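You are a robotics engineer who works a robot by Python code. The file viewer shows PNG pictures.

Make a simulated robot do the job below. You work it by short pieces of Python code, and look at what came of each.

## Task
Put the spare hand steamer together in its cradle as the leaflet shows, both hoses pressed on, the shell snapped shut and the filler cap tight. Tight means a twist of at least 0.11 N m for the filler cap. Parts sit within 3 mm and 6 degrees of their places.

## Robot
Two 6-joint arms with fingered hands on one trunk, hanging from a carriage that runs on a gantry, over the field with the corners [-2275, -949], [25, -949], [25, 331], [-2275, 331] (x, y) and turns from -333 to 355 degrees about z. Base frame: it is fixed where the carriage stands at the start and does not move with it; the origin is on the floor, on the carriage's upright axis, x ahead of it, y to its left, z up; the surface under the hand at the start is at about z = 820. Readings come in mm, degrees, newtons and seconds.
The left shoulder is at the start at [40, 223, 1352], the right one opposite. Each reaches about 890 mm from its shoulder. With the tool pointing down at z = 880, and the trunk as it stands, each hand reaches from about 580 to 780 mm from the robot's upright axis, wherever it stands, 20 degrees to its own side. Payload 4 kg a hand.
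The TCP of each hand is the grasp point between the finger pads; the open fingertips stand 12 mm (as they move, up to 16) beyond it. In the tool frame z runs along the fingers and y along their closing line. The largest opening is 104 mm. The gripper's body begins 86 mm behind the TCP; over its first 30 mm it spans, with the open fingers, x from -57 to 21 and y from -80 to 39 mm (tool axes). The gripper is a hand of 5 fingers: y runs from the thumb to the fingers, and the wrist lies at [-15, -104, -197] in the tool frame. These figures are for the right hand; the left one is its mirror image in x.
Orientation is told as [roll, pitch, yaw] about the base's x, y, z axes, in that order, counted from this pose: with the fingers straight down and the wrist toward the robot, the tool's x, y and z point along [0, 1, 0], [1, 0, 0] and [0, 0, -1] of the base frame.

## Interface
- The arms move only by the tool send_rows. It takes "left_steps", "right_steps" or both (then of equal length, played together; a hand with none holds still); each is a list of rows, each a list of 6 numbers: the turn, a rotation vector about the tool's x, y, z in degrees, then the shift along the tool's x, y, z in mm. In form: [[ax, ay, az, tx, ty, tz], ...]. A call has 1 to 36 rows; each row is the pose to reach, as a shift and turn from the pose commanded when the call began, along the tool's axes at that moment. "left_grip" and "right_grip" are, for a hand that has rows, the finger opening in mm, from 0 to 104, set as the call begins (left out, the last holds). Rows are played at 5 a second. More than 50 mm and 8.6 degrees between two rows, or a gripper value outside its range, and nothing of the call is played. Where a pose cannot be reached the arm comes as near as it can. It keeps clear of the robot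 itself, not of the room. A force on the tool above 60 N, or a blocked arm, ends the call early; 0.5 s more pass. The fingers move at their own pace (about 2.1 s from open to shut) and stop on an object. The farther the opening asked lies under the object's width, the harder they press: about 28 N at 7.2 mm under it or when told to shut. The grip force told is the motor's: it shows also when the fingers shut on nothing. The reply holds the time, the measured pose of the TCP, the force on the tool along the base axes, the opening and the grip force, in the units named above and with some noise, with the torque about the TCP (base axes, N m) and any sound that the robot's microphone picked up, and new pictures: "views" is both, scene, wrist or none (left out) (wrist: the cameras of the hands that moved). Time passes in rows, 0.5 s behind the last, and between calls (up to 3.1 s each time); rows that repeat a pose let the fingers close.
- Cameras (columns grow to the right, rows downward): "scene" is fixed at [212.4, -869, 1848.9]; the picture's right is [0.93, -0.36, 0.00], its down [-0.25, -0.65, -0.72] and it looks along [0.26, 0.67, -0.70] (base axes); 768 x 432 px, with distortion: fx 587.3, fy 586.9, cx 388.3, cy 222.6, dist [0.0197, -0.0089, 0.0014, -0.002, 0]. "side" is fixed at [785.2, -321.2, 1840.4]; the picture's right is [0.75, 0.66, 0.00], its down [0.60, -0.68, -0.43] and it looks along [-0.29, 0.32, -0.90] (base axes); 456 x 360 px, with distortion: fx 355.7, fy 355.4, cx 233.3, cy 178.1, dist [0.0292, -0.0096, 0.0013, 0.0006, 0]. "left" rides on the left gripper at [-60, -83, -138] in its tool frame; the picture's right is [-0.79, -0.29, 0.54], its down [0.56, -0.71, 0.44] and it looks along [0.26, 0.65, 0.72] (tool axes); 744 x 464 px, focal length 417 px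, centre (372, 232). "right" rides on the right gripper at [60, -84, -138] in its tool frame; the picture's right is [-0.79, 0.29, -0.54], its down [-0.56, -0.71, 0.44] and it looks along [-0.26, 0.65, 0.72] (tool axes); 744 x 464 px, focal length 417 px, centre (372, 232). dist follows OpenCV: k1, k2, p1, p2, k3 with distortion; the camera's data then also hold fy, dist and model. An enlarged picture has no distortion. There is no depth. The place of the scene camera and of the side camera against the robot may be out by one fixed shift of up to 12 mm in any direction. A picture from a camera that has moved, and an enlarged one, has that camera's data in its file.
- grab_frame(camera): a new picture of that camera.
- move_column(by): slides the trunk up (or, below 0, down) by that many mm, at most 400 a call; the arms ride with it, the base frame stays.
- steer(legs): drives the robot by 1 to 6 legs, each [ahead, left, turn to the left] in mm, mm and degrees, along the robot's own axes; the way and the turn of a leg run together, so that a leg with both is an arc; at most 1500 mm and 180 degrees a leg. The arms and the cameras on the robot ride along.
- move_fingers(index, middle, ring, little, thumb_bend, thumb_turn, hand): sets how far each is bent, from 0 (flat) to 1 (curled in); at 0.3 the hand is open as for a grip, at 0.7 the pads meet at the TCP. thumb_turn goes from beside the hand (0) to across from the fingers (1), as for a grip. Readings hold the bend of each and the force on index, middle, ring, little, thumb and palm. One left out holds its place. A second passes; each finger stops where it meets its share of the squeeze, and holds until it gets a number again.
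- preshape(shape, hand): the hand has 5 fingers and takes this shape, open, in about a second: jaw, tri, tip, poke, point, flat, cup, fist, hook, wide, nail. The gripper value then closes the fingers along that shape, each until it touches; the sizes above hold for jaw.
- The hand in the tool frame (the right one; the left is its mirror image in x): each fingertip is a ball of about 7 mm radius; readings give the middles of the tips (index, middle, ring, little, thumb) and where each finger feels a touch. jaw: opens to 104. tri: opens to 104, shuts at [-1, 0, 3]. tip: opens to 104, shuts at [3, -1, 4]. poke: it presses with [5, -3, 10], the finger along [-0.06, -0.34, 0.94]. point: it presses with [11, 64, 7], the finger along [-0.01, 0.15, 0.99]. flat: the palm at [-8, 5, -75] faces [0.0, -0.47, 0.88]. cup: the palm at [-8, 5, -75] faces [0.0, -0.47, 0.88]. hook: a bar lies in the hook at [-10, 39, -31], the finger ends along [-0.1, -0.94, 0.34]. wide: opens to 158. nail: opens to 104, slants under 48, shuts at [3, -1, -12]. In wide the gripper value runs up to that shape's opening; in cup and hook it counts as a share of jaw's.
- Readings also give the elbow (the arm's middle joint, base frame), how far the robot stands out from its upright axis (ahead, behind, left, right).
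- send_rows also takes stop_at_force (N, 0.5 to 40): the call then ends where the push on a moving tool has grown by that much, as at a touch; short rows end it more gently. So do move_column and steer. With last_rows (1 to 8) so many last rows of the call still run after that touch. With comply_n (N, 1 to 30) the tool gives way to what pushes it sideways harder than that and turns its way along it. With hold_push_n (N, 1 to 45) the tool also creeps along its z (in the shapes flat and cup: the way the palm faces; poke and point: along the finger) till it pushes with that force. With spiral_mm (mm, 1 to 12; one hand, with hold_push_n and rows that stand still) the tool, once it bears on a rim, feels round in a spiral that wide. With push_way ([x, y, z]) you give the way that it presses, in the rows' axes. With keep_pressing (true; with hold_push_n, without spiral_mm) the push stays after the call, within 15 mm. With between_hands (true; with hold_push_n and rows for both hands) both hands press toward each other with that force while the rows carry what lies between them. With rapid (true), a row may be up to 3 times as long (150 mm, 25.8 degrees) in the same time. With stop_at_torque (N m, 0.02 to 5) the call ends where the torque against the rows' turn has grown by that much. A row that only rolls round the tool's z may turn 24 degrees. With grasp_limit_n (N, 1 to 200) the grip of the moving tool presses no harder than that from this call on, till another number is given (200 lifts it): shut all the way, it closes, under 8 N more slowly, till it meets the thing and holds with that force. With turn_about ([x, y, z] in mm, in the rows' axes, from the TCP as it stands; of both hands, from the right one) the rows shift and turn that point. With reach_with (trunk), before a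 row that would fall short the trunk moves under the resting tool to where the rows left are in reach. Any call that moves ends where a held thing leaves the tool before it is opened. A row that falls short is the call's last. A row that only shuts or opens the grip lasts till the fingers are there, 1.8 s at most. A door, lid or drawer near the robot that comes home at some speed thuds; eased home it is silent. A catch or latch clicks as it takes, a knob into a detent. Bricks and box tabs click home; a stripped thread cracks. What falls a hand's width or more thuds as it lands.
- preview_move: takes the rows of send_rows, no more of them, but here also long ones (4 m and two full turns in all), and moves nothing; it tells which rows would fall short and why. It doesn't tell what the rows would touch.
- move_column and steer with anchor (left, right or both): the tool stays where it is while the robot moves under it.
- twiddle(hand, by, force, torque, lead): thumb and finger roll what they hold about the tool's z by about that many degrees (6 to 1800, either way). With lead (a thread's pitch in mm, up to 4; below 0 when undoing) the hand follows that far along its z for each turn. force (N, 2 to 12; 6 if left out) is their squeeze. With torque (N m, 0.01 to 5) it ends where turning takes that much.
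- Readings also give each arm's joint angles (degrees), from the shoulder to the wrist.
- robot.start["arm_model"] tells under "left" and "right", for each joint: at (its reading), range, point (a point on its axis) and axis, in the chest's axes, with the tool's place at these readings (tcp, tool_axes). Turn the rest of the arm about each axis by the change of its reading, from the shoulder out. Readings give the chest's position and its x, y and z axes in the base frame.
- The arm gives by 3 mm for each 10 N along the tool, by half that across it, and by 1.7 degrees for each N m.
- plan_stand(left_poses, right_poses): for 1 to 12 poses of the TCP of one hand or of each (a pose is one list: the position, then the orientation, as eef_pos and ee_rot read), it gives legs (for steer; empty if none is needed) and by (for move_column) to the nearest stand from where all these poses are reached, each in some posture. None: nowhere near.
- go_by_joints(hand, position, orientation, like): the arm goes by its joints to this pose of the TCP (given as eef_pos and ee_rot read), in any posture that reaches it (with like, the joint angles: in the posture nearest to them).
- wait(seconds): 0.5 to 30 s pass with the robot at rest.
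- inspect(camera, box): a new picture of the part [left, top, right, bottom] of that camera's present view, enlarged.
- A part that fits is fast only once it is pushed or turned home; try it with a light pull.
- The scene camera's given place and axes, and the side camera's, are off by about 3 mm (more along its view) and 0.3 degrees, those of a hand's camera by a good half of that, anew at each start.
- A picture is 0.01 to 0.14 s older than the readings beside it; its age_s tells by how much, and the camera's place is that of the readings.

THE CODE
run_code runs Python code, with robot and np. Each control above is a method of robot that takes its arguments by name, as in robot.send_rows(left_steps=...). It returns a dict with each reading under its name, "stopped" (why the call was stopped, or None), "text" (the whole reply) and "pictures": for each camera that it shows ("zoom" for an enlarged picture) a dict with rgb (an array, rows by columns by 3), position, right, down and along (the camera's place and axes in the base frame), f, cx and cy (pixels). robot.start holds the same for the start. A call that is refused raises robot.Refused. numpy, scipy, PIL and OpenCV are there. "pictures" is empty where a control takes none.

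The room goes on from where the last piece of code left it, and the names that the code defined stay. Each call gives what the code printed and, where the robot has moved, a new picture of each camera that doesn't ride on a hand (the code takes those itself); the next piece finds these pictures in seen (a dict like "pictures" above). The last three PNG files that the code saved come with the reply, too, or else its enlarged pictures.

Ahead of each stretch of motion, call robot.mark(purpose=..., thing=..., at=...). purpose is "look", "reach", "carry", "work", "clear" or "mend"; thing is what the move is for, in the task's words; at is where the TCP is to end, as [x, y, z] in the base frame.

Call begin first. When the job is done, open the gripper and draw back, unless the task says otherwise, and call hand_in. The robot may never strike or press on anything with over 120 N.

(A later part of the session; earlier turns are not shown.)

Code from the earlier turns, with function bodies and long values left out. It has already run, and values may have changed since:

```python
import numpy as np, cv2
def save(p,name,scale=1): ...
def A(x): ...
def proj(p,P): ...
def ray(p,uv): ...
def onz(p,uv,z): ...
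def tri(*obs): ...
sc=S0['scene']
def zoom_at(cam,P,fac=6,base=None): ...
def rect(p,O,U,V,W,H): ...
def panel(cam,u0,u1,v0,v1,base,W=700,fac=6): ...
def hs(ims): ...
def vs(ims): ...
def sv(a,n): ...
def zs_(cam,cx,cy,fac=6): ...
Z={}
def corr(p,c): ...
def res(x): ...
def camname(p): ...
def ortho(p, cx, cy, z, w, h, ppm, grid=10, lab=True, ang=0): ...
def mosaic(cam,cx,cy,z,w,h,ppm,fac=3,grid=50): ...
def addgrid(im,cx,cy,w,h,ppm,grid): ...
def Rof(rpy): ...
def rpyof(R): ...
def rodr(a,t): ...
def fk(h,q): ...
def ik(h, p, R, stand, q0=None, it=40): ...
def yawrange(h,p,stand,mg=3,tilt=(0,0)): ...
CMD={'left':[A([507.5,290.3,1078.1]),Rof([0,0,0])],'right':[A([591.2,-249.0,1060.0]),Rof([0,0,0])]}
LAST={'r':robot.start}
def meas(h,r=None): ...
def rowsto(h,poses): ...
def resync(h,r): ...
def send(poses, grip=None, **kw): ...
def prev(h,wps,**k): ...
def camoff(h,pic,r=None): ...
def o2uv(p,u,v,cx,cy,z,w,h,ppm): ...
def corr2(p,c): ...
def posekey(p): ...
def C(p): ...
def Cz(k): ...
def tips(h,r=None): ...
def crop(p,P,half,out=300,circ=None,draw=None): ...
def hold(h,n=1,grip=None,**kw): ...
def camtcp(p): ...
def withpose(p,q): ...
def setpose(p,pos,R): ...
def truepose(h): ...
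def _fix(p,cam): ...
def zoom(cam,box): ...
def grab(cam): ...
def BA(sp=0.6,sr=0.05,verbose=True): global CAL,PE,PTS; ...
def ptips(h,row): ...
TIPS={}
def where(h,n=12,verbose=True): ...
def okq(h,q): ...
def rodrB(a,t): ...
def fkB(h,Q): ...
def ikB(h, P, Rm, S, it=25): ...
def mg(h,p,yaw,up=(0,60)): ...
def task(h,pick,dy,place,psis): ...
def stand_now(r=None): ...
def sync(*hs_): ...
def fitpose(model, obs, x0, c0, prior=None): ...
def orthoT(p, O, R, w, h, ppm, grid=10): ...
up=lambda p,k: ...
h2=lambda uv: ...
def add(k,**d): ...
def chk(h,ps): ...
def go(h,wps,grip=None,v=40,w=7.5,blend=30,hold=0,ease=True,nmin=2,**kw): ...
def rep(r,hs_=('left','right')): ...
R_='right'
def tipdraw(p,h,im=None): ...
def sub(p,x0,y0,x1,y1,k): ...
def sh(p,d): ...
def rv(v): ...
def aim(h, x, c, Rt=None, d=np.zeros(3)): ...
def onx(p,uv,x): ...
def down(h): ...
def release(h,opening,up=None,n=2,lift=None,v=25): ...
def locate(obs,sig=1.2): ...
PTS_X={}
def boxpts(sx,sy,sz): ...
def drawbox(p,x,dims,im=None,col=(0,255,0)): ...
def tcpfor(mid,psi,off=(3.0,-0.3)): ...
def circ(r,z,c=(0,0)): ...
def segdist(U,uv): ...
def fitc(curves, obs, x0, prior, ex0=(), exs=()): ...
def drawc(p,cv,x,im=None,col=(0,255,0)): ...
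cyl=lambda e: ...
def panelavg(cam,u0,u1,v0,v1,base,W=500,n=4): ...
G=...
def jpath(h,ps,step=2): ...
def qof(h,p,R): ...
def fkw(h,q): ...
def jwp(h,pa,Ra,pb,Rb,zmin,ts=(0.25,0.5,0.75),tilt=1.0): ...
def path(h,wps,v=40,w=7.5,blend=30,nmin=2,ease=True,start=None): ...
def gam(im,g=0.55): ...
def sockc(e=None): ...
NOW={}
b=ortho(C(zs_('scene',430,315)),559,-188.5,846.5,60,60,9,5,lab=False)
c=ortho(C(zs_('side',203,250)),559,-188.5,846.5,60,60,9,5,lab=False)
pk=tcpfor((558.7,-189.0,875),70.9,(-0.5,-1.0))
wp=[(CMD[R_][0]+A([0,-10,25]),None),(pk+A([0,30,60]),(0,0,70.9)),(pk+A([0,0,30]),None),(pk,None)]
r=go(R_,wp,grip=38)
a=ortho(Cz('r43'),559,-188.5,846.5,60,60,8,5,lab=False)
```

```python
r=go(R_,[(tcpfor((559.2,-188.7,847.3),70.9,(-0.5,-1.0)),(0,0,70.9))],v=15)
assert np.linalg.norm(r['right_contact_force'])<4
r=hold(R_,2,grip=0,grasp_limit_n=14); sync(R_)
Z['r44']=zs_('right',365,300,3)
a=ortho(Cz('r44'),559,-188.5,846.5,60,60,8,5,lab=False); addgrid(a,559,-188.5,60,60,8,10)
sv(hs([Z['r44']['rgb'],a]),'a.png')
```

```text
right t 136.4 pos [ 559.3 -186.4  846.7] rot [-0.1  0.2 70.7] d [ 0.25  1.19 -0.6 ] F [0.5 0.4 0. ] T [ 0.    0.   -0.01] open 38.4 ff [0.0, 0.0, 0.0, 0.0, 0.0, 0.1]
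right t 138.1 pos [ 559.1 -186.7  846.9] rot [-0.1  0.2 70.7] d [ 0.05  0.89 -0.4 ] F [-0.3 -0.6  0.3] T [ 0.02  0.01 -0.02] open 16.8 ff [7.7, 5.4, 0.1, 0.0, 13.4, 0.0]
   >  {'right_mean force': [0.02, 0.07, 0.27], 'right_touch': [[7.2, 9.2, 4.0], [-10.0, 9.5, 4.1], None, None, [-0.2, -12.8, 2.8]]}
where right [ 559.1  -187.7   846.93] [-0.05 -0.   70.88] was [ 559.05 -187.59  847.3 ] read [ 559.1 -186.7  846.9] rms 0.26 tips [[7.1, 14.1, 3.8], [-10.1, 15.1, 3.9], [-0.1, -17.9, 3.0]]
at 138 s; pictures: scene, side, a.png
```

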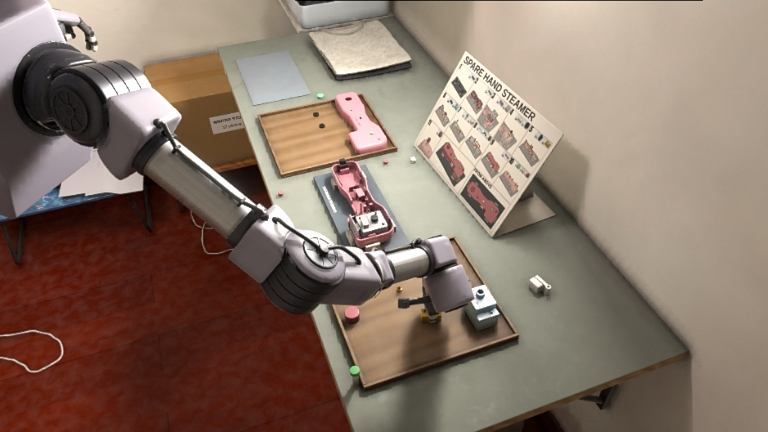

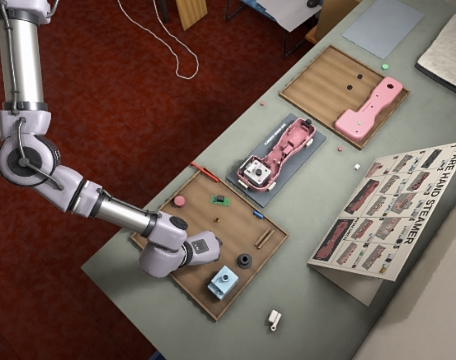

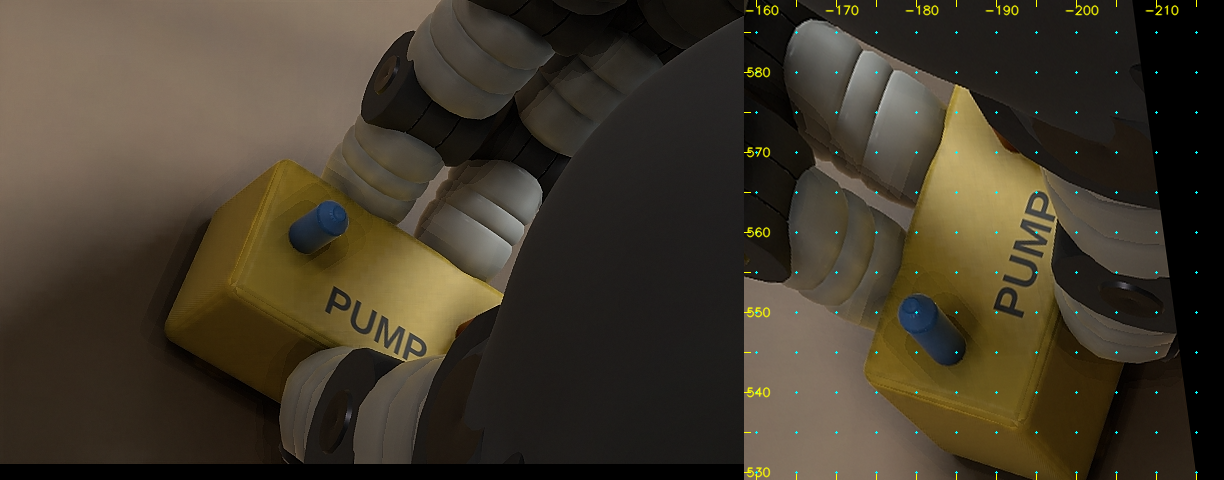

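```python
x=A([558.8,-189.5,846.5,0,0,71.5]); wh=aim(R_,x,(539.5,219.7,895))
robot.mark(purpose='carry',thing='pump',at=[float(wh[0][0]),float(wh[0][1]),881])
p0=CMD[R_][0]
wp=[(p0+A([0,0,60]),None),(A([550,-60,935]),(0,0,48)),(wh[0]+A([0,-15,42]),wh[1]),(wh[0]+A([0,0,22]),None),wh]
r=go(R_,wp,blend=[25,30,15,10]); sync(R_)
Z['r45']=zs_('right',345,310,2.5); Z['s31']=sub(zs_('scene',357,190),280,110,500,330,2.3); Z['d37']=sub(zs_('side',280,148),140,90,320,270,2.8)
PU=(21.5,42,22); xe=[539.5,219.7,895,0,0,0]
sv(hs([drawbox(Cz('r45'),xe,PU),drawbox(Cz('s31'),xe,PU),drawbox(Cz('d37'),xe,PU)]),'a.png')
```

```text
right t 141.6 pos [540.8 220.2 895.5] rot [ 0.1  0.  -0.7] d [-0.5   0.21  0.07] F [ 0.2  0.3 -0.4] T [-0.01  0.02  0.04] open 15.6 ff [8.3, 4.9, 0.0, 0.0, 13.3, 0.1]
   >  {'right_touch': [[6.9, 9.5, 4.1], [-9.8, 9.1, 2.6], None, None, [1.4, -12.7, 3.2]]}
where right [541.1  220.25 895.4 ] [-0.01  0.04 -0.61] was [541.3  219.99 895.43] read [540.8 220.2 895.5] rms 0.26 tips [[7.0, 14.1, 4.7], [-9.9, 14.0, 2.5], [0.9, -18.0, 2.7]]
at 142 s; pictures: scene, side, a.png
```

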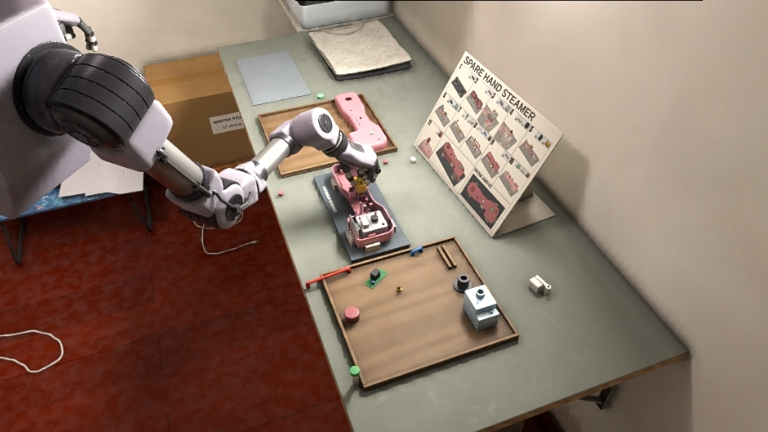

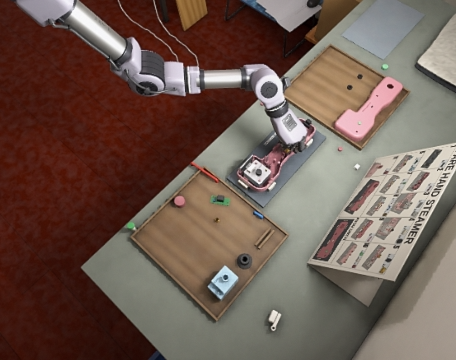

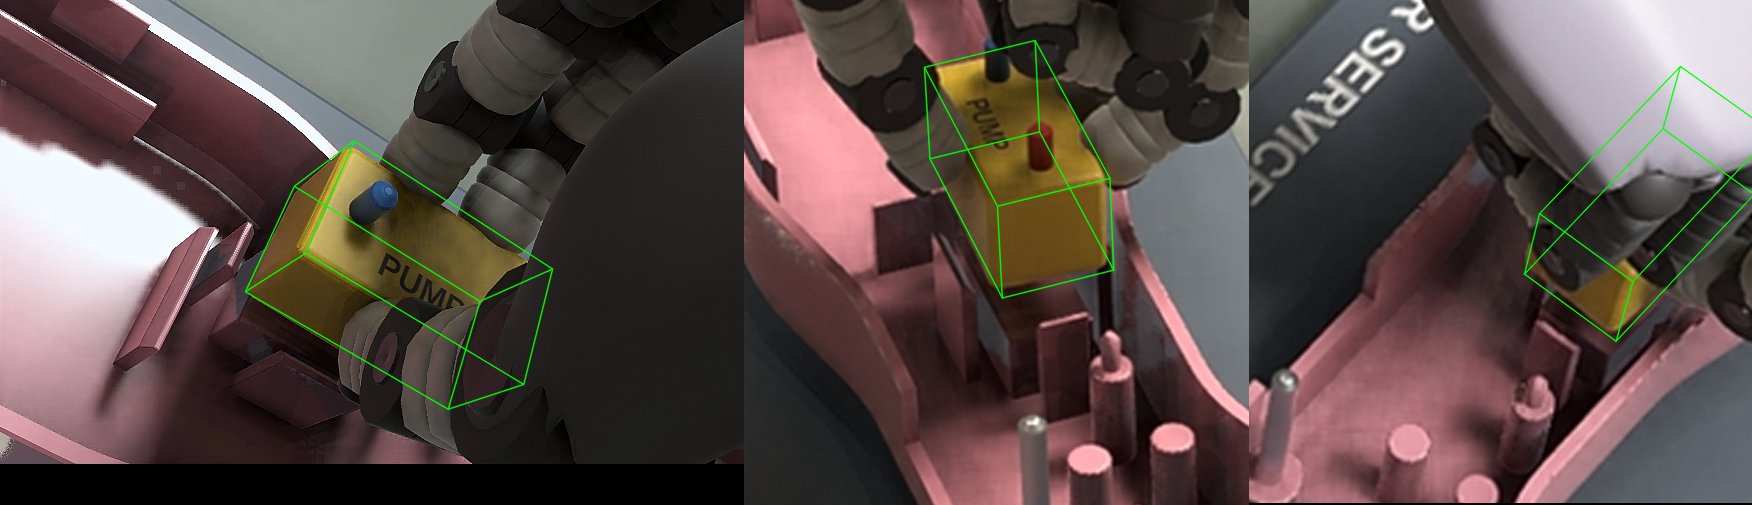

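```python
PB=boxpts(21.0,41.5,21.8)
d=locate([(Cz('r45'),NOW['ryp2'],(250,225)),(Cz('r45'),NOW['rxm1'],(274,353))])
pr=sh(Cz('r45'),d); ps_=Cz('s31')
x=fitpose(PB,[(pr,'mpt',(299,250)),(pr,'ppt',(350,146)),(pr,'mpb',(247,293)),(ps_,'mmb',(259,289)),(ps_,'pmb',(364,263)),(ps_,'mmt',(254,198)),(ps_,'pmt',(362,172)),(Cz('d37'),'pmb',(366,331))],xe,np.zeros(3))
assert np.linalg.norm(x[:3]-xe[:3])<3 and np.abs(x[3:]).max()<7
w1=aim(R_,x,(539.5,219.7,892),d=d); w2=aim(R_,x,(539.5,219.7,877),d=d)
ps=path(R_,[w1,w2],v=3,w=3,blend=1,ease=False); chk(R_,ps)
r=send({R_:ps},stop_at_force=5); sync(R_); zt=CMD[R_][0][2]-w2[0][2]+877; print('top z',zt)
Z['r45']=zs_('right',345,310,2.5); Z['s31']=sub(zs_('scene',357,190),280,110,500,330,2.3); xe=[539.5,219.7,zt,0,0,0]
sv(hs([Z['r45']['rgb'],drawbox(Cz('s31'),xe,PU)]),'a.png')
```

```text
hand off [-0.25 -0.43  2.52] res [-1.3, -0.7, 1.4, 0.7]
fit [539.31 219.61 896.58  -0.67   0.47  -0.03] res [0.5, 0.4, -0.1, -0.3, -0.5, -0.1, -0.4, 0.0, 0.3, -0.0, -0.3, -0.2, 0.1, -0.3, -0.2, 0.6]
right t 143.7 pos [541.  219.4 880.9] rot [ 0.6 -0.3 -0.7] d [ 0.01 -0.06  0.42] F [ 0.1 -0.4  1.4] T [-0.01 -0.03  0.  ] open 16.0 ff [9.2, 5.8, 0.0, 0.0, 13.9, 0.1]
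   > stopped in row 7 (right hand): the force on the tool changed by as much as was asked; the commanded pose now lies on the row's line, as far along as the tool got {'right_touch': [[7.1, 9.9, 4.0], [-9.9, 10.6, 3.9], None, None, [-0.3, -13.1, 2.5]]}
where right [541.34 220.14 880.26] [ 0.69 -0.38 -0.6 ] was [540.99 219.46 880.48] read [541.  219.4 880.9] rms 0.26 tips [[7.2, 13.9, 3.9], [-10.0, 14.0, 3.0], [0.2, -18.0, 3.0]]
top z 881.4243936242462
at 144 s; pictures: scene, side, a.png
```

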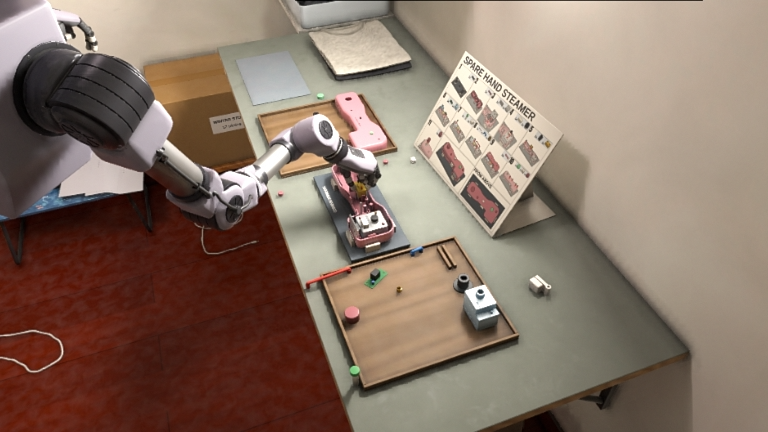

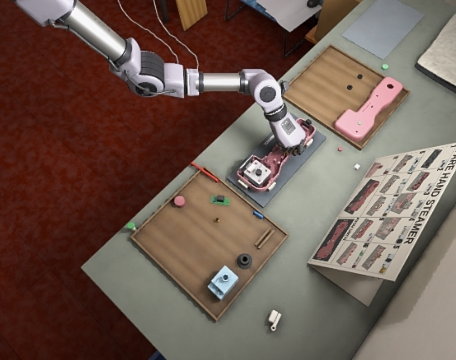

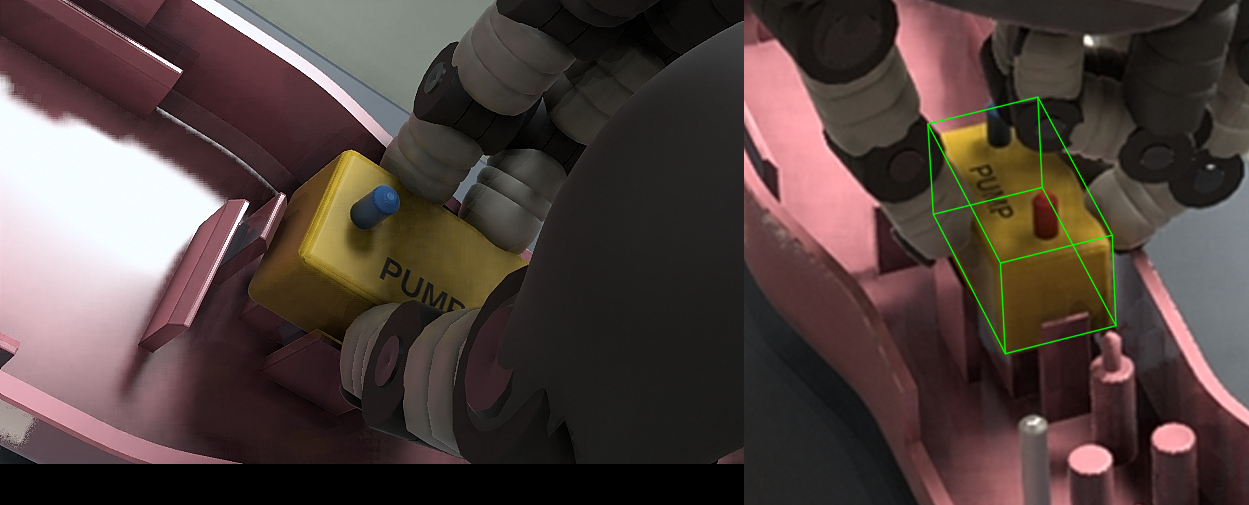

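```python
robot.mark(purpose='work',thing='pump',at=[564,219,891])
p,R=CMD[R_]; q=p+A([0,0,1.5])
ps=[(q,R)]*2+path(R_,[(q+A([0,0,16]),None),((564,219.0,898),(0,0,0)),((564,219.0,893),None)],v=12,blend=5,start=(q,R)); chk(R_,ps)
r=send({R_:ps},29); sync(R_)
Z['s31']=sub(zs_('scene',357,190),280,110,500,330,2.3); a=drawbox(Cz('s31'),[539.5,219.7,879,0,0,0],PU)
r=hold(R_,6,hold_push_n=14,push_way=down(R_)); sync(R_)
Z['s31']=sub(zs_('scene',357,190),280,110,500,330,2.3); b=drawbox(Cz('s31'),[539.5,219.7,879,0,0,0],PU)
sv(hs([a,b]),'a.png')
```

```text
right t 145.7 pos [564.3 219.2 894.8] rot [0.1 0.  0. ] d [0.3 0.2 1.8] F [-1.2 -0.2 -0.1] T [ 0.04  0.   -0.01] open 27.2 ff [0.0, 0.1, 0.0, 0.1, 0.0, 0.0]
where right [564.02 218.99 893.24] [-0.11 -0.06 -0.02] was [564. 219. 893.] read [564.3 219.2 894.8] rms 0.28 tips [[7.0, 22.2, 4.0], [-9.8, 22.2, 4.2], [0.1, -21.9, 3.1]]
right t 147.2 pos [566.  220.6 892. ] rot [ 0.4  0.2 -0.1] d [-0.4  -0.29  4.41] F [-2.7 -1.8 14.7] T [0.01 0.45 0.07] open 28.2 ff [0.0, 0.0, 0.0, 0.1, 14.8, 0.1]
   >  {'right_mean force': [-2.16, -1.56, 12.6], 'right_touch': [None, None, None, None, [3.3, -26.8, 11.3]]}
where right [563.73 218.64 885.16] [ 0.   -0.06  0.06] was [566.4  220.89 887.59] read [566.  220.6 892. ] rms 0.25 tips [[7.0, 22.0, 4.0], [-10.2, 21.9, 3.8], [-1.0, -23.9, 2.7]]
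at 147 s; pictures: scene, side, a.png
```

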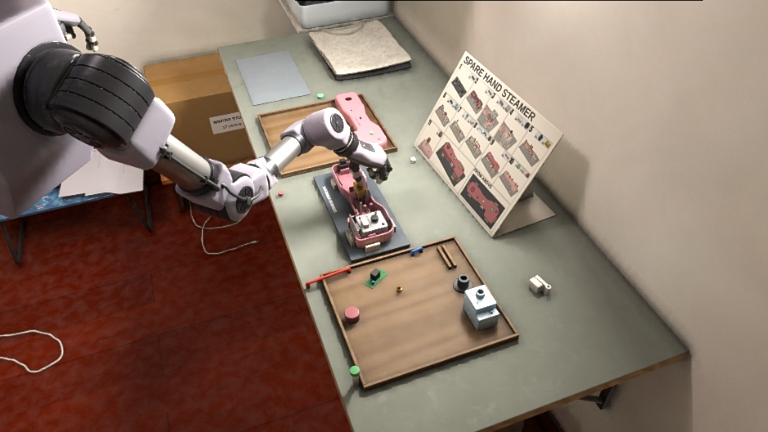

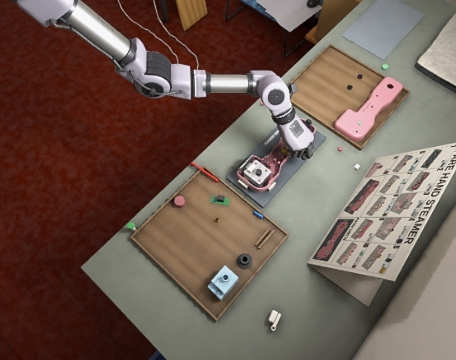

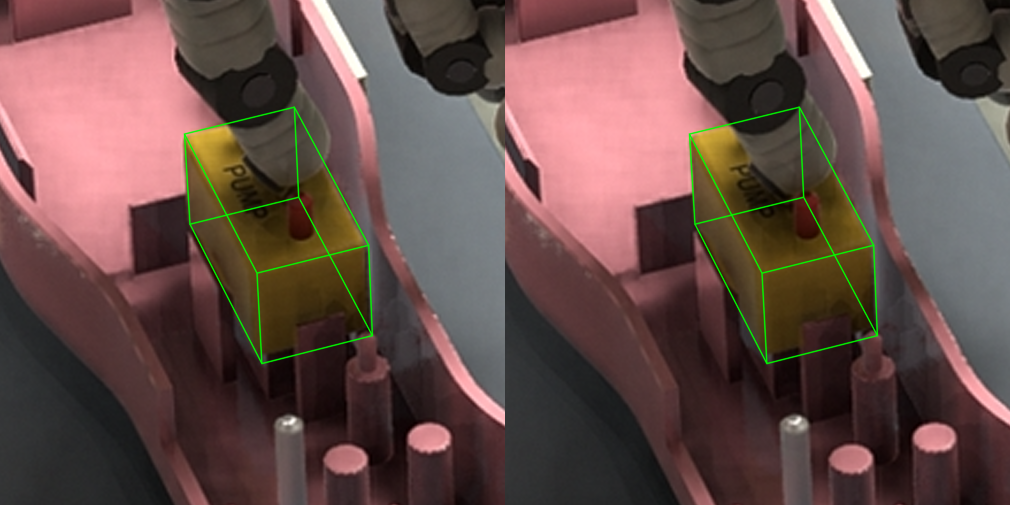

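```python
Z['s32']=zs_('scene',376,277); Z['d38']=zs_('side',220,200)
ims=[]
for k in('s32','d38'):
    for z in(827.2,845):
        a=ortho(Cz(k),487,-40,z,70,70,6,5,lab=False); addgrid(a,487,-40,70,70,6,10); ims.append(a)
a=panelavg('scene',0.10,0.165,0.39,0.45,sc,W=560,n=2); b=panelavg('scene',0.11,0.175,0.50,0.56,sc,W=560,n=2); c=panelavg('scene',0.485,0.55,0.52,0.58,sc,W=560,n=2)
sv(vs([hs(ims),hs([a,b,c]).astype('uint8')]),'a.png')
```

```text
at 147 s; pictures: a.png
```

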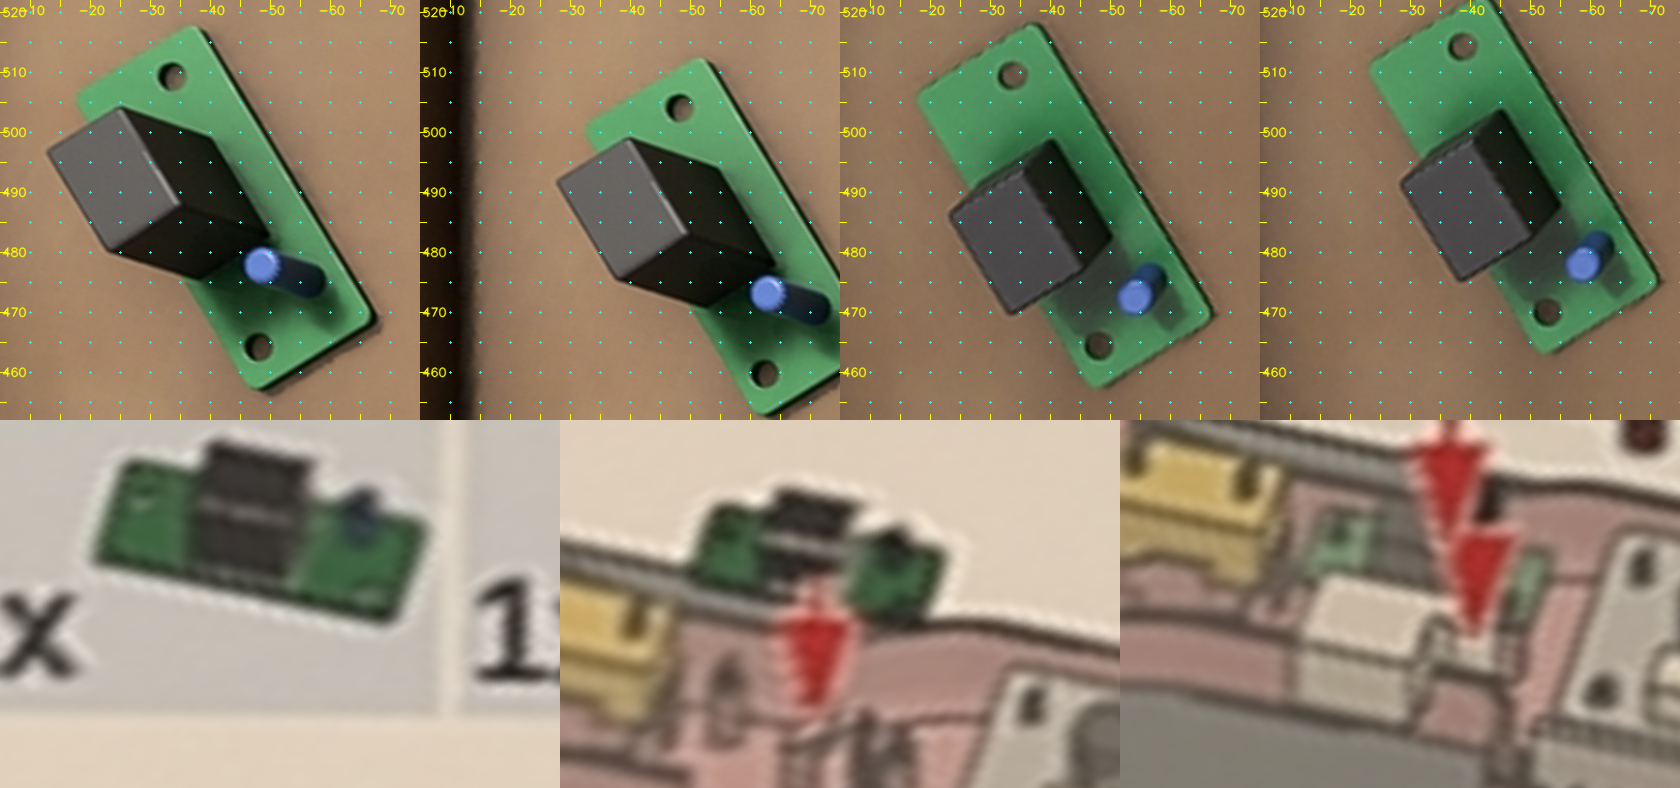

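```python
robot.mark(purpose='reach',thing='circuit board',at=[487.3,-38.8,846.3])
pk=tcpfor((487.3,-38.8,872),-58.7,(-1.7,-1.0)); p=CMD[R_][0]
wp=[(p+A([0,0,45]),None),(pk+A([15,50,62]),(0,0,-45)),(pk+A([0,0,25]),(0,0,-58.7)),(pk,None)]
r=go(R_,wp,grip=30,blend=[20,30,15]); sync(R_)
Z['r46']=zs_('right',335,335,2.5)
a=ortho(Cz('r46'),487,-40,845,70,70,6.6,5,lab=False); addgrid(a,487,-40,70,70,6.6,10); b=ortho(Cz('r46'),487,-40,827.2,70,70,6.6,5,lab=False); addgrid(b,487,-40,70,70,6.6,10)
sv(hs([Z['r46']['rgb'],a,b]),'a.png')
```

```text
right t 150.1 pos [487.4 -37.  872.4] rot [  0.2  -0.1 -58.8] d [-1.87  1.77  0.4 ] F [ 0.6 -0.7 -0.1] T [-0.01 -0.02  0.  ] open 28.2 ff [0.0, 0.1, 0.1, 0.0, 0.1, 0.0]
where right [489.19 -38.68 872.32] [  0.03  -0.   -58.74] was [489.27 -38.77 872.  ] read [487.4 -37.  872.4] rms 0.29 tips [[6.8, 22.2, 4.0], [-9.9, 22.0, 4.1], [0.1, -23.1, 3.1]]
at 150 s; pictures: scene, side, a.png
```

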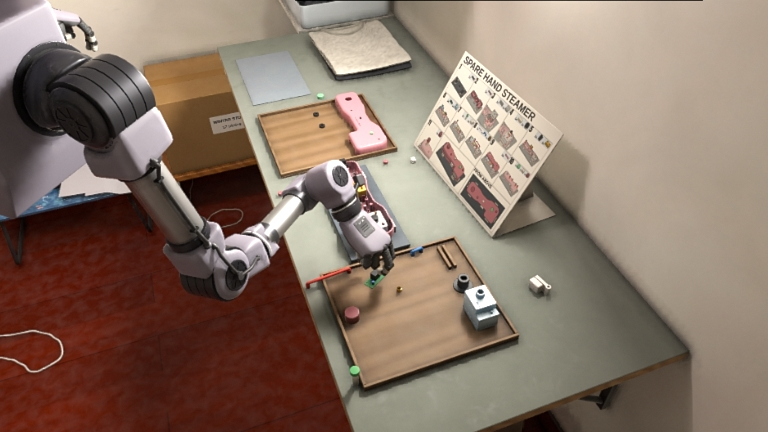

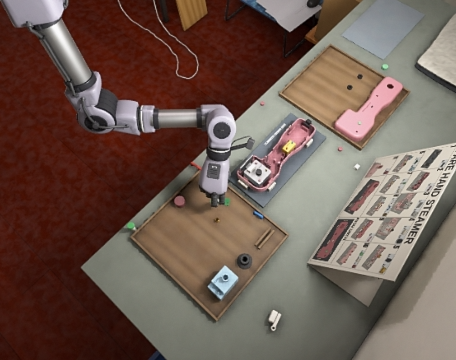

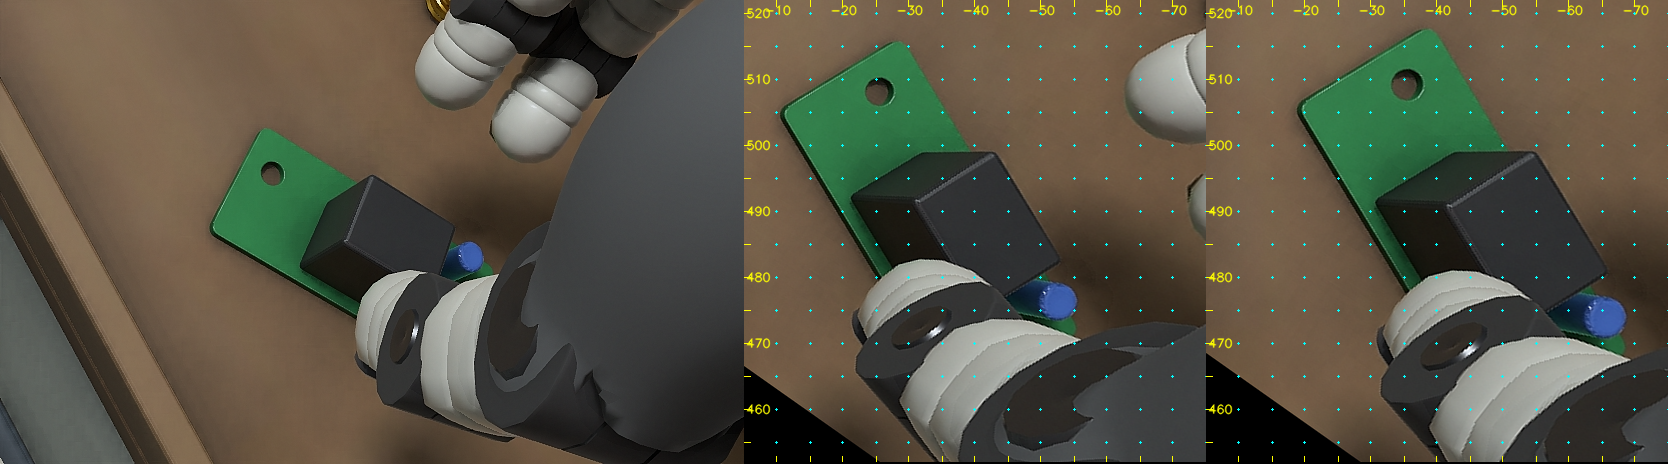

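```python
r=go(R_,[(tcpfor((487.0,-40.4,847.3),-58.7,(-1.6,-1.0)),(0,0,-58.7))],v=15)
assert np.linalg.norm(r['right_contact_force'])<4
r=hold(R_,2,grip=0,grasp_limit_n=12); sync(R_)
Z['r47']=zs_('right',350,310,3)
a=ortho(Cz('r47'),487,-40,847.5,70,70,6.6,5,lab=False); addgrid(a,487,-40,70,70,6.6,10); b=ortho(Cz('r47'),487,-40,828.5,70,70,6.6,5,lab=False); addgrid(b,487,-40,70,70,6.6,10)
sv(hs([Z['r47']['rgb'],a,b]),'a.png')
```

```text
right t 151.1 pos [488.8 -38.4 847.6] rot [  0.1  -0.1 -58.5] d [-0.09  2.02  0.3 ] F [-0.3 -0.6 -0.1] T [0.01 0.02 0.  ] open 28.2 ff [0.0, 0.1, 0.1, 0.0, 0.0, 0.1]
right t 152.8 pos [489.  -38.5 848.1] rot [  0.2  -0.1 -58.5] d [0.11 1.92 0.8 ] F [-0.1 -0.3 -0.2] T [-0.02 -0.01  0.01] open 9.9 ff [6.6, 5.0, 0.1, 0.0, 11.2, 0.0]
   >  {'right_mean force': [-0.14, -0.12, 0.03], 'right_touch': [[5.9, 5.5, 3.8], [-10.0, 6.3, 3.6], None, None, [-0.2, -8.8, 3.4]]}
where right [488.83 -40.51 847.26] [  0.    -0.02 -58.71] was [488.89 -40.42 847.3 ] read [489.  -38.5 848.1] rms 0.28 tips [[6.0, 10.8, 4.1], [-10.0, 11.1, 4.2], [-0.0, -13.9, 3.1]]
at 153 s; pictures: scene, side, a.png
```

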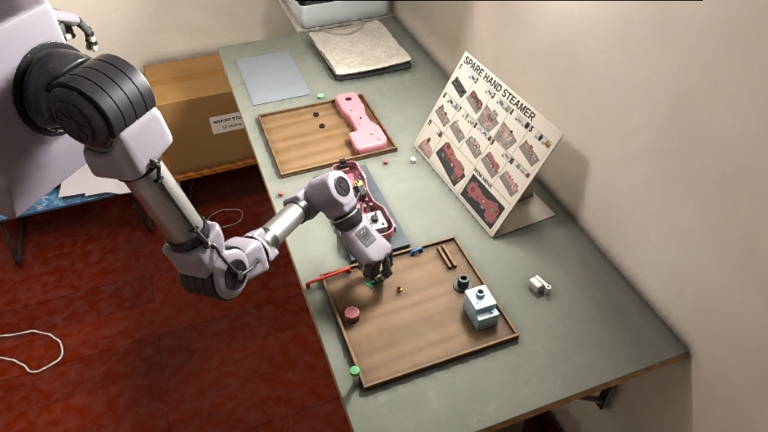

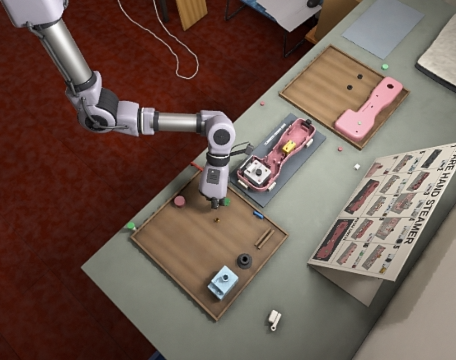

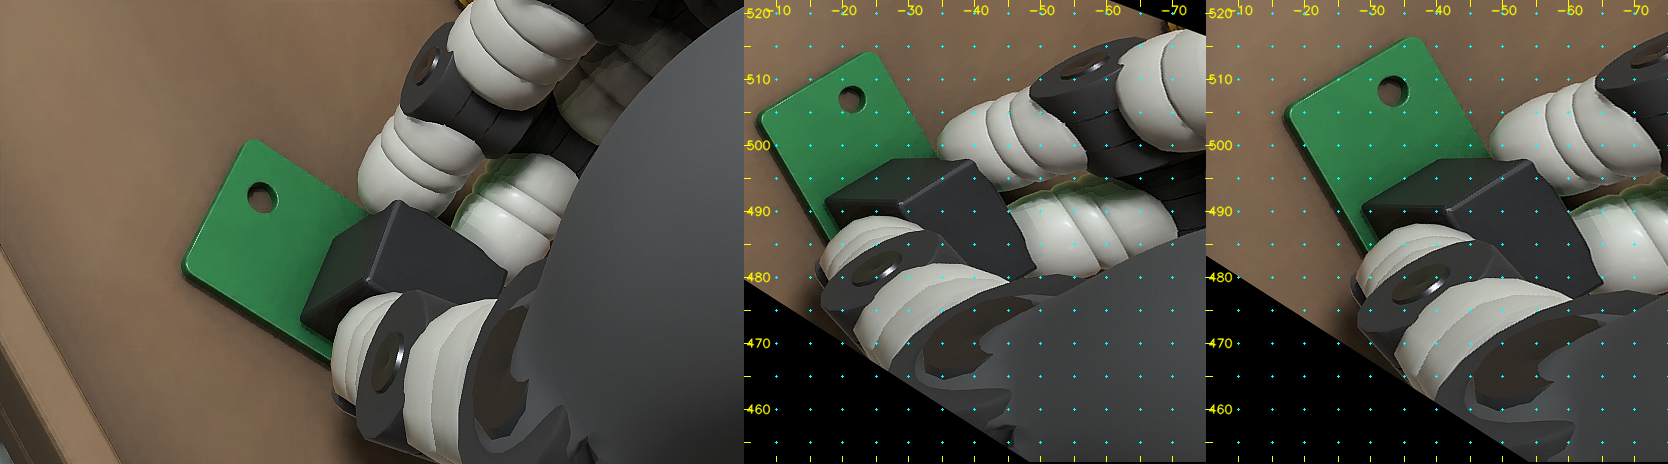

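```python
x=A([485.7,-40.2,828.5,0,0,-59.5]); wh=aim(R_,x,(539.0,160.4,878.5),rv([0,0,0.3]))
robot.mark(purpose='carry',thing='circuit board',at=[float(wh[0][0]),float(wh[0][1]),885])
p0=CMD[R_][0]
wp=[(p0+A([0,0,85]),None),(wh[0]+A([0,-20,42]),wh[1]),(wh[0]+A([0,0,25]),None),wh]
r=go(R_,wp,blend=[25,15,10]); sync(R_)
Z['r48']=zs_('right',345,310,3); Z['s33']=sub(zs_('scene',362,203),290,130,490,310,2.6); Z['d39']=sub(zs_('side',270,160),140,100,320,270,2.8)
def pcbc(e=None):
    return dict(o=A([[11.5,28.8,0],[-11.5,28.8,0],[-11.5,-28.8,0],[11.5,-28.8,0],[11.5,28.8,0]]),h1=circ(2.3,0,(5.5,22.9)),h2=circ(2.3,0,(-5.5,-22.9)),t=A([[5.9,10.6,19],[-8.1,10.6,19],[-8.1,-8.4,19],[5.9,-8.4,19],[5.9,10.6,19]]))
xe=[539.0,160.4,877.5,0,0,0.3]
sv(hs([drawc(Cz('r48'),pcbc(),xe),drawc(Cz('s33'),pcbc(),xe),drawc(Cz('d39'),pcbc(),xe)]),'a.png')
```

```text
right t 155.9 pos [539.9 162.3 899.6] rot [-0.1  0.1  0.9] d [-0.94 -0.65  2.34] F [-0.3 -0.1  0.4] T [0.01 0.04 0.04] open 9.8 ff [6.2, 4.9, 0.0, 0.1, 11.2, 0.0]
   >  {'right_touch': [[6.3, 5.8, 4.4], [-9.5, 6.0, 3.0], None, None, [-0.6, -9.0, 2.7]]}
where right [540.79 162.91 897.04] [-0.03  0.    1.16] was [540.84 162.95 897.26] read [539.9 162.3 899.6] rms 0.25 tips [[6.0, 11.0, 4.1], [-9.9, 10.9, 4.0], [0.1, -14.0, 3.1]]
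at 156 s; pictures: scene, side, a.png
```

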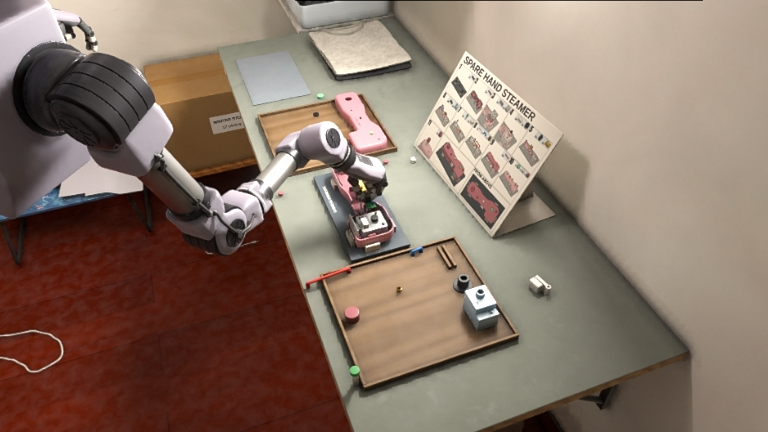

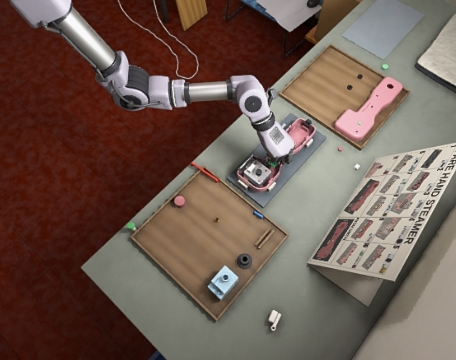

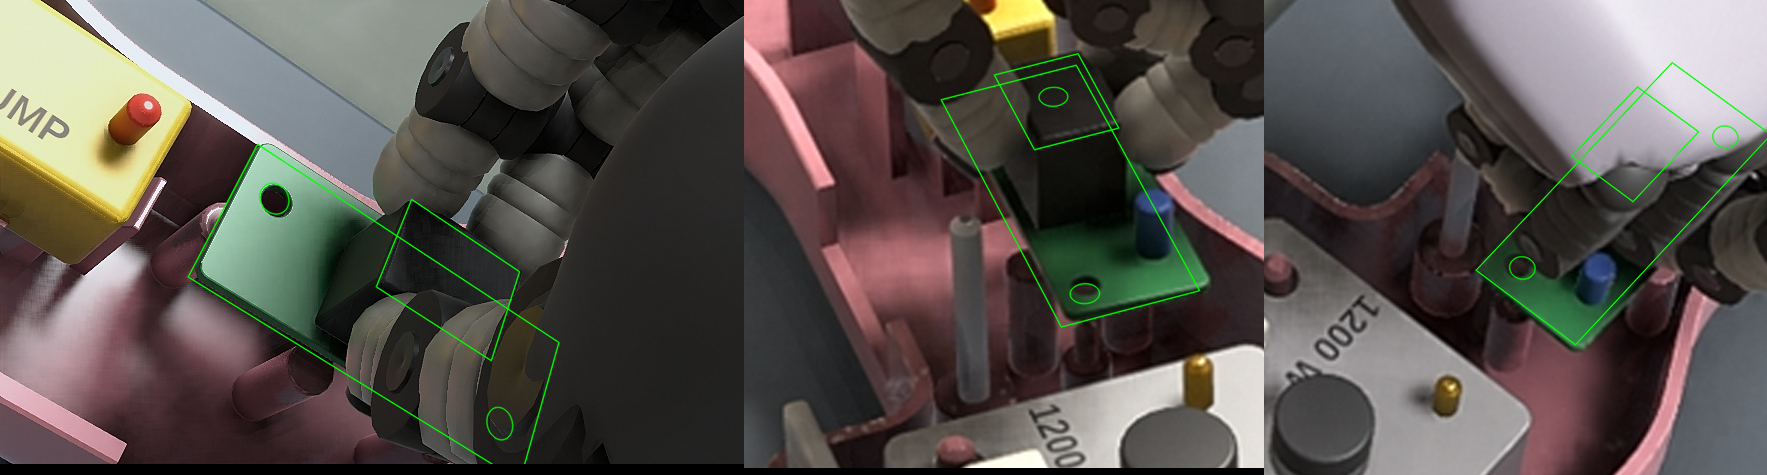

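```python
import inspect as _i
print(PTS); print(PTS_X); print(TIPS); print(G.shape,G.min(0),G.max(0))
```

```text
{'p1a': array([556.71, 315.18, 838.88]), 'p1b': array([556.69, 276.55, 839.49]), 'p1c': array([505.41, 275.89, 839.24]), 'p1d': array([505.77, 314.47, 839.53]), 'p2a': array([549.14, 210.27, 838.36]), 'p2b': array([548.94, 171.27, 838.68]), 'p2c': array([513.62, 171.42, 838.35]), 'c1': array([598.91, 355.21, 831.18]), 'c2': array([450.91, 354.37, 831.03]), 'plug2': array([657.51, 349.15, 831.01]), 'neck': array([ 660.96, -208.02,  892.83]), 'tnip': array([ 670.07, -246.92,  870.05]), 'stand': array([ 662.98, -131.95,  852.99]), 'pr': array([ 572.4, -193. ,  854.5]), 'pb': array([ 545.62, -184.01,  855.1 ]), 'led': array([653.26, 452.81, 859.58]), 'h1': array([636.28, 588.05, 856.48]), 'h2': array([664.48, 420.03, 856.53]), 'ring1': array([539.75, 645.97, 831.52]), 'ring2': array([539.88, 581.74, 831.09]), 'plug1': array([352.46, 323.53, 830.02]), 'bh1': array([407.57, 202.68, 845.12]), 'bh2': array([349.22, 199.56, 845.46]), 'trig': array([ 830.99, -214.35,  843.08]), 'pcb1': array([509.3 , -33.99, 827.48]), 'pcb2': array([464.43, -48.25, 826.98]), 'sh_steel': array([432.46, 498.62, 879.6 ]), 'sh_postA': array([465.09, 518.66, 848.56]), 'sh_postB': array([449.11, 518.72, 848.69]), 'sh_bpn': array([417.92, 462.1 , 868.55]), 'sh_bpf': array([462.39, 423.76, 868.96]), 'sh_bsp': array([462.69, 462.17, 838.4 ]), 'epost': array([549.99, 344.14, 850.59]), 'trayc': array([710.07, 391.82, 834.59]), 'hbig': array([648.31, 652.49, 856.01]), 'stub': array([648.  , 536.13, 861.32]), 'hubP': array([498.74, 537.03, 961.73]), 'hubD': array([501.37, 538.36, 935.69]), 'hubT': array([399.41, 546.41, 941.85]), 'c_steel': array([516.03, 141.63, 893.53]), 'c_postA': array([548.26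, 161.69, 862.87]), 'c_postB': array([532.22, 161.74, 862.82]), 'c_pin1': array([544.27, 183.8 , 870.49]), 'c_pin2': array([533.35, 137.79, 870.23]), 'c_bsp': array([545.17, 105.49, 852.54]), 'c_ped1': array([547.55, 204.14, 856.22]), 'c_ped2': array([547.43, 235.25, 856.97]), 'c_ped3': array([530.98, 235.58, 856.77]), 'c_ped4': array([531.53, 204.31, 856.38]), 'spring': array([523.89, -95.09, 835.41]), 'therm': array([ 469.85, -279.34,  836.74]), 'plA': array([663.31, -15.01, 866.72]), 'plB': array([663.39, -73.36, 866.96]), 'plH': array([661.41, -62.97, 845.72]), 'fuse': array([ 346.91, -112.3 ,  832.22]), 'cap': array([ 402.62, -128.35,  844.44]), 'pcbblk': array([487.05, -39.39, 845.  ]), 'c_bpn': array([501.24, 105.61, 883.08]), 'c_bpf': array([545.28,  67.28, 883.47]), 'filt': array([ 360.88, -275.96,  867.72]), 'b_fa': array([503.15,  85.44, 884.06]), 'b_fb': array([503.27,  71.45, 884.22]), 'b_ct': array([529.3 ,  82.84, 883.69]), 'b_nip': array([540.12, 104.54, 888.56]), 'b_bpn': array([500.78, 104.28, 883.74]), 'b_h1': array([545.39,  66.47, 879.65]), 'b_h2': array([501.41, 104.53, 879.49]), 'b_bpf': array([544.61,  66.13, 883.83]), 'tipI': array([498.52, 543.74, 921.35]), 'tipT': array([401.64, 553.85, 921.94])}
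{'n_lo': array([523.04, 336.49, 870.44]), 'n_li': array([522.9, 334.1, 870.2]), 'n_ro': array([540.17, 335.75, 871.01]), 'n_ri': array([540.09, 334.  , 870.18]), 'n_sl': array([523.13, 334.47, 858.54]), 'n_sr': array([540.08, 334.96, 857.59]), 'rib_l': array([519.91, 323.3 , 859.05]), 'rib_r': array([545.03, 325.22, 857.26])}
{'left': array([[ -9.86,  44.02,   4.  ],
       [ 10.19,  44.81,   4.05],
       [ 26.17,  -6.84, -55.99],
       [ 42.24,  -8.97, -61.79],
       [  0.16, -45.89,   3.28]]), 'right': array([[  5.99,  11.01,   4.15],
       [ -9.94,  10.88,   4.04],
       [-26.97,  -4.9 , -66.04],
       [-42.8 ,  -7.13, -71.24],
       [  0.12, -13.97,   3.08]])}
(1782, 4) [-170.    0.   28. 1340.] [  22.  260.   48. 1421.]
at 156 s; pictures: none, as the robot has not moved
```

```python
robot.mark(purpose='carry',thing='PCB',at=[540.8,162.9,883.5])
p,R=CMD[R_]
ps=[(p+A([0.1*min(k/3,1),0,-2.0*k]),R) for k in range(1,10)]
chk(R_,ps)
r=send({R_:ps},stop_at_force=4)
print(CMD[R_][0], r['text'][-600:])
Z['r49']=grab('right'); Z['s34']=zoom_at('scene',[539,160,868]); Z['d40']=zoom_at('side',[539,160,868])
xe=[539.0,160.4,865,0,0,0.3]
sv(drawc(Cz('r49'),pcbc(),xe),'a.png'); sv(drawc(Cz('s34'),pcbc(),xe),'b.png'); sv(drawc(Cz('d40'),pcbc(),xe),'c.png')
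```

```text
right t 158.2 pos [541.2 163.8 884.6] rot [-0.1  0.1  0.9] d [0.03 0.14 0.54] F [0.2 0.9 1.8] T [ 0.    0.   -0.02] open 10.0 ff [6.9, 5.0, 0.1, 0.1, 12.4, 0.0]
   > stopped in row 9 (right hand): the force on the tool changed by as much as was asked; the commanded pose now lies on the row's line, as far along as the tool got {'right_touch': [[5.5, 5.2, 4.6], [-9.7, 5.0, 2.6], None, None, [0.0, -10.0, 2.2]]}
[541.17 163.66 884.06] 0, 2.6], -, -, [0.0, -10.0, 2.2]]
right_joint angles: [14.0, 2.4, 0.0, 73.7, -26.1, -62.8, 52.4]
right_elbow: [180.9, -36.7, 1098.1]
right joints allow a turn about the tool's z of: [80.0, -130.0]
trunk travel left (down, up): [-595.0, 205.0]
robot x, y, heading: [-94.7, 16.3, 46.4]
stands out: [586.0, 94.0, 505.0, 421.0]
chest position: [-94.7, 18.8, 1422.8]
chest axes: [[0.6896, 0.7242, 0.0], [-0.7242, 0.6896, 0.0], [0.0, 0.0, 1.0]]
stopped in row 9 (right hand): the force on the tool changed by as much as was asked; the commanded pose now lies on the row's line, as far along as the tool got
at 158 s; pictures: scene, side, a.png, b.png, c.png
```

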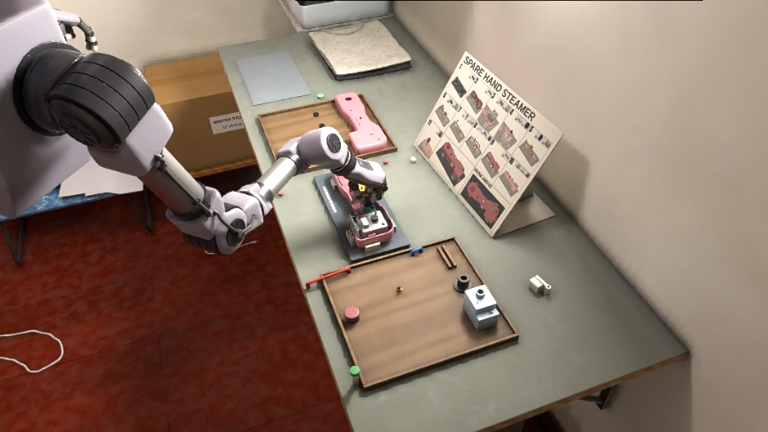

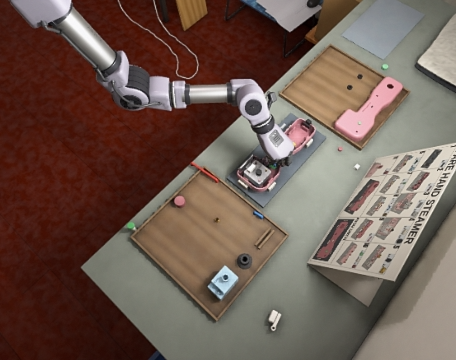

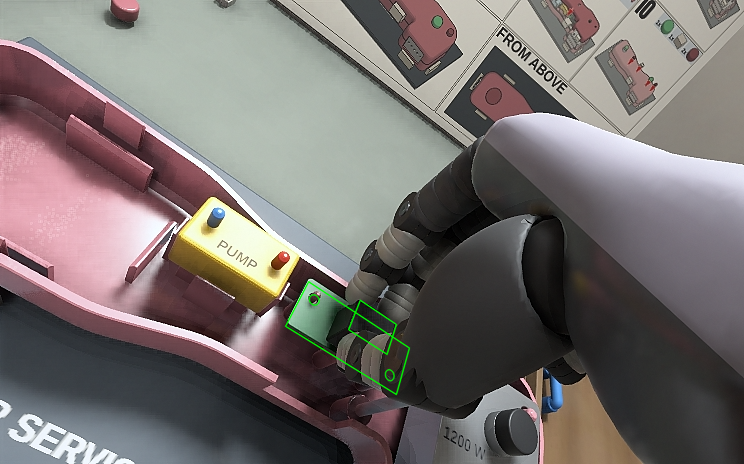

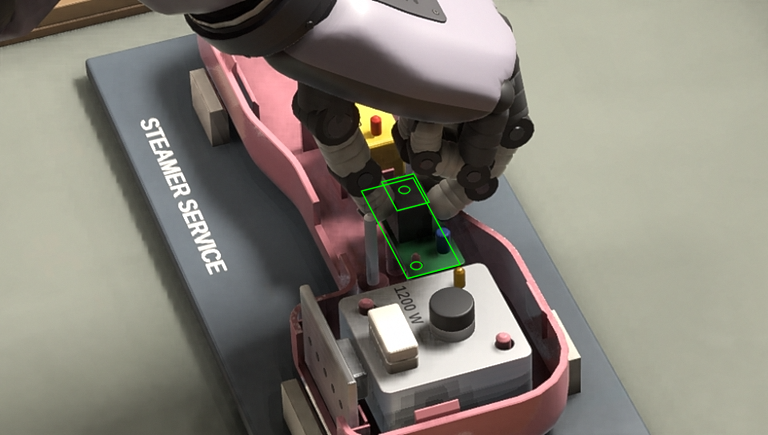

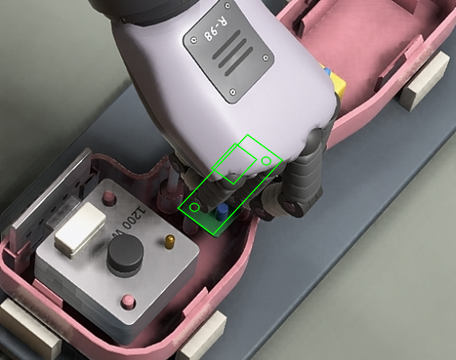

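```python
robot.mark(purpose='work',thing='PCB',at=[541,163.5,883.5])
r=hold(R_,5,hold_push_n=12,push_way=down(R_))
print(CMD[R_][0])
Z['r50']=zoom_at('right',[542,175,866],3); Z['s35']=zoom_at('scene',[539,160,868])
sv(Z['r50']['rgb'],'a.png'); sv(up(sub(Z['s35'],320,160,520,320,1),3),'b.png')
```

```text
right t 159.3 pos [541.6 163.4 883.7] rot [0.  0.  0.9] d [-0.51 -0.25  3.45] F [-3.4 -1.7 11.5] T [ 0.02  0.02 -0.01] open 10.1 ff [6.3, 4.6, 0.0, 0.0, 14.4, 0.0]
   >  {'right_mean force': [-2.91, -0.65, 9.59], 'right_touch': [[5.9, 3.9, 3.2], [-9.9, 3.8, 2.9], None, None, [-0.3, -11.4, 3.4]]}
[542.11 163.66 880.25]
at 159 s; pictures: scene, side, a.png, b.png
```

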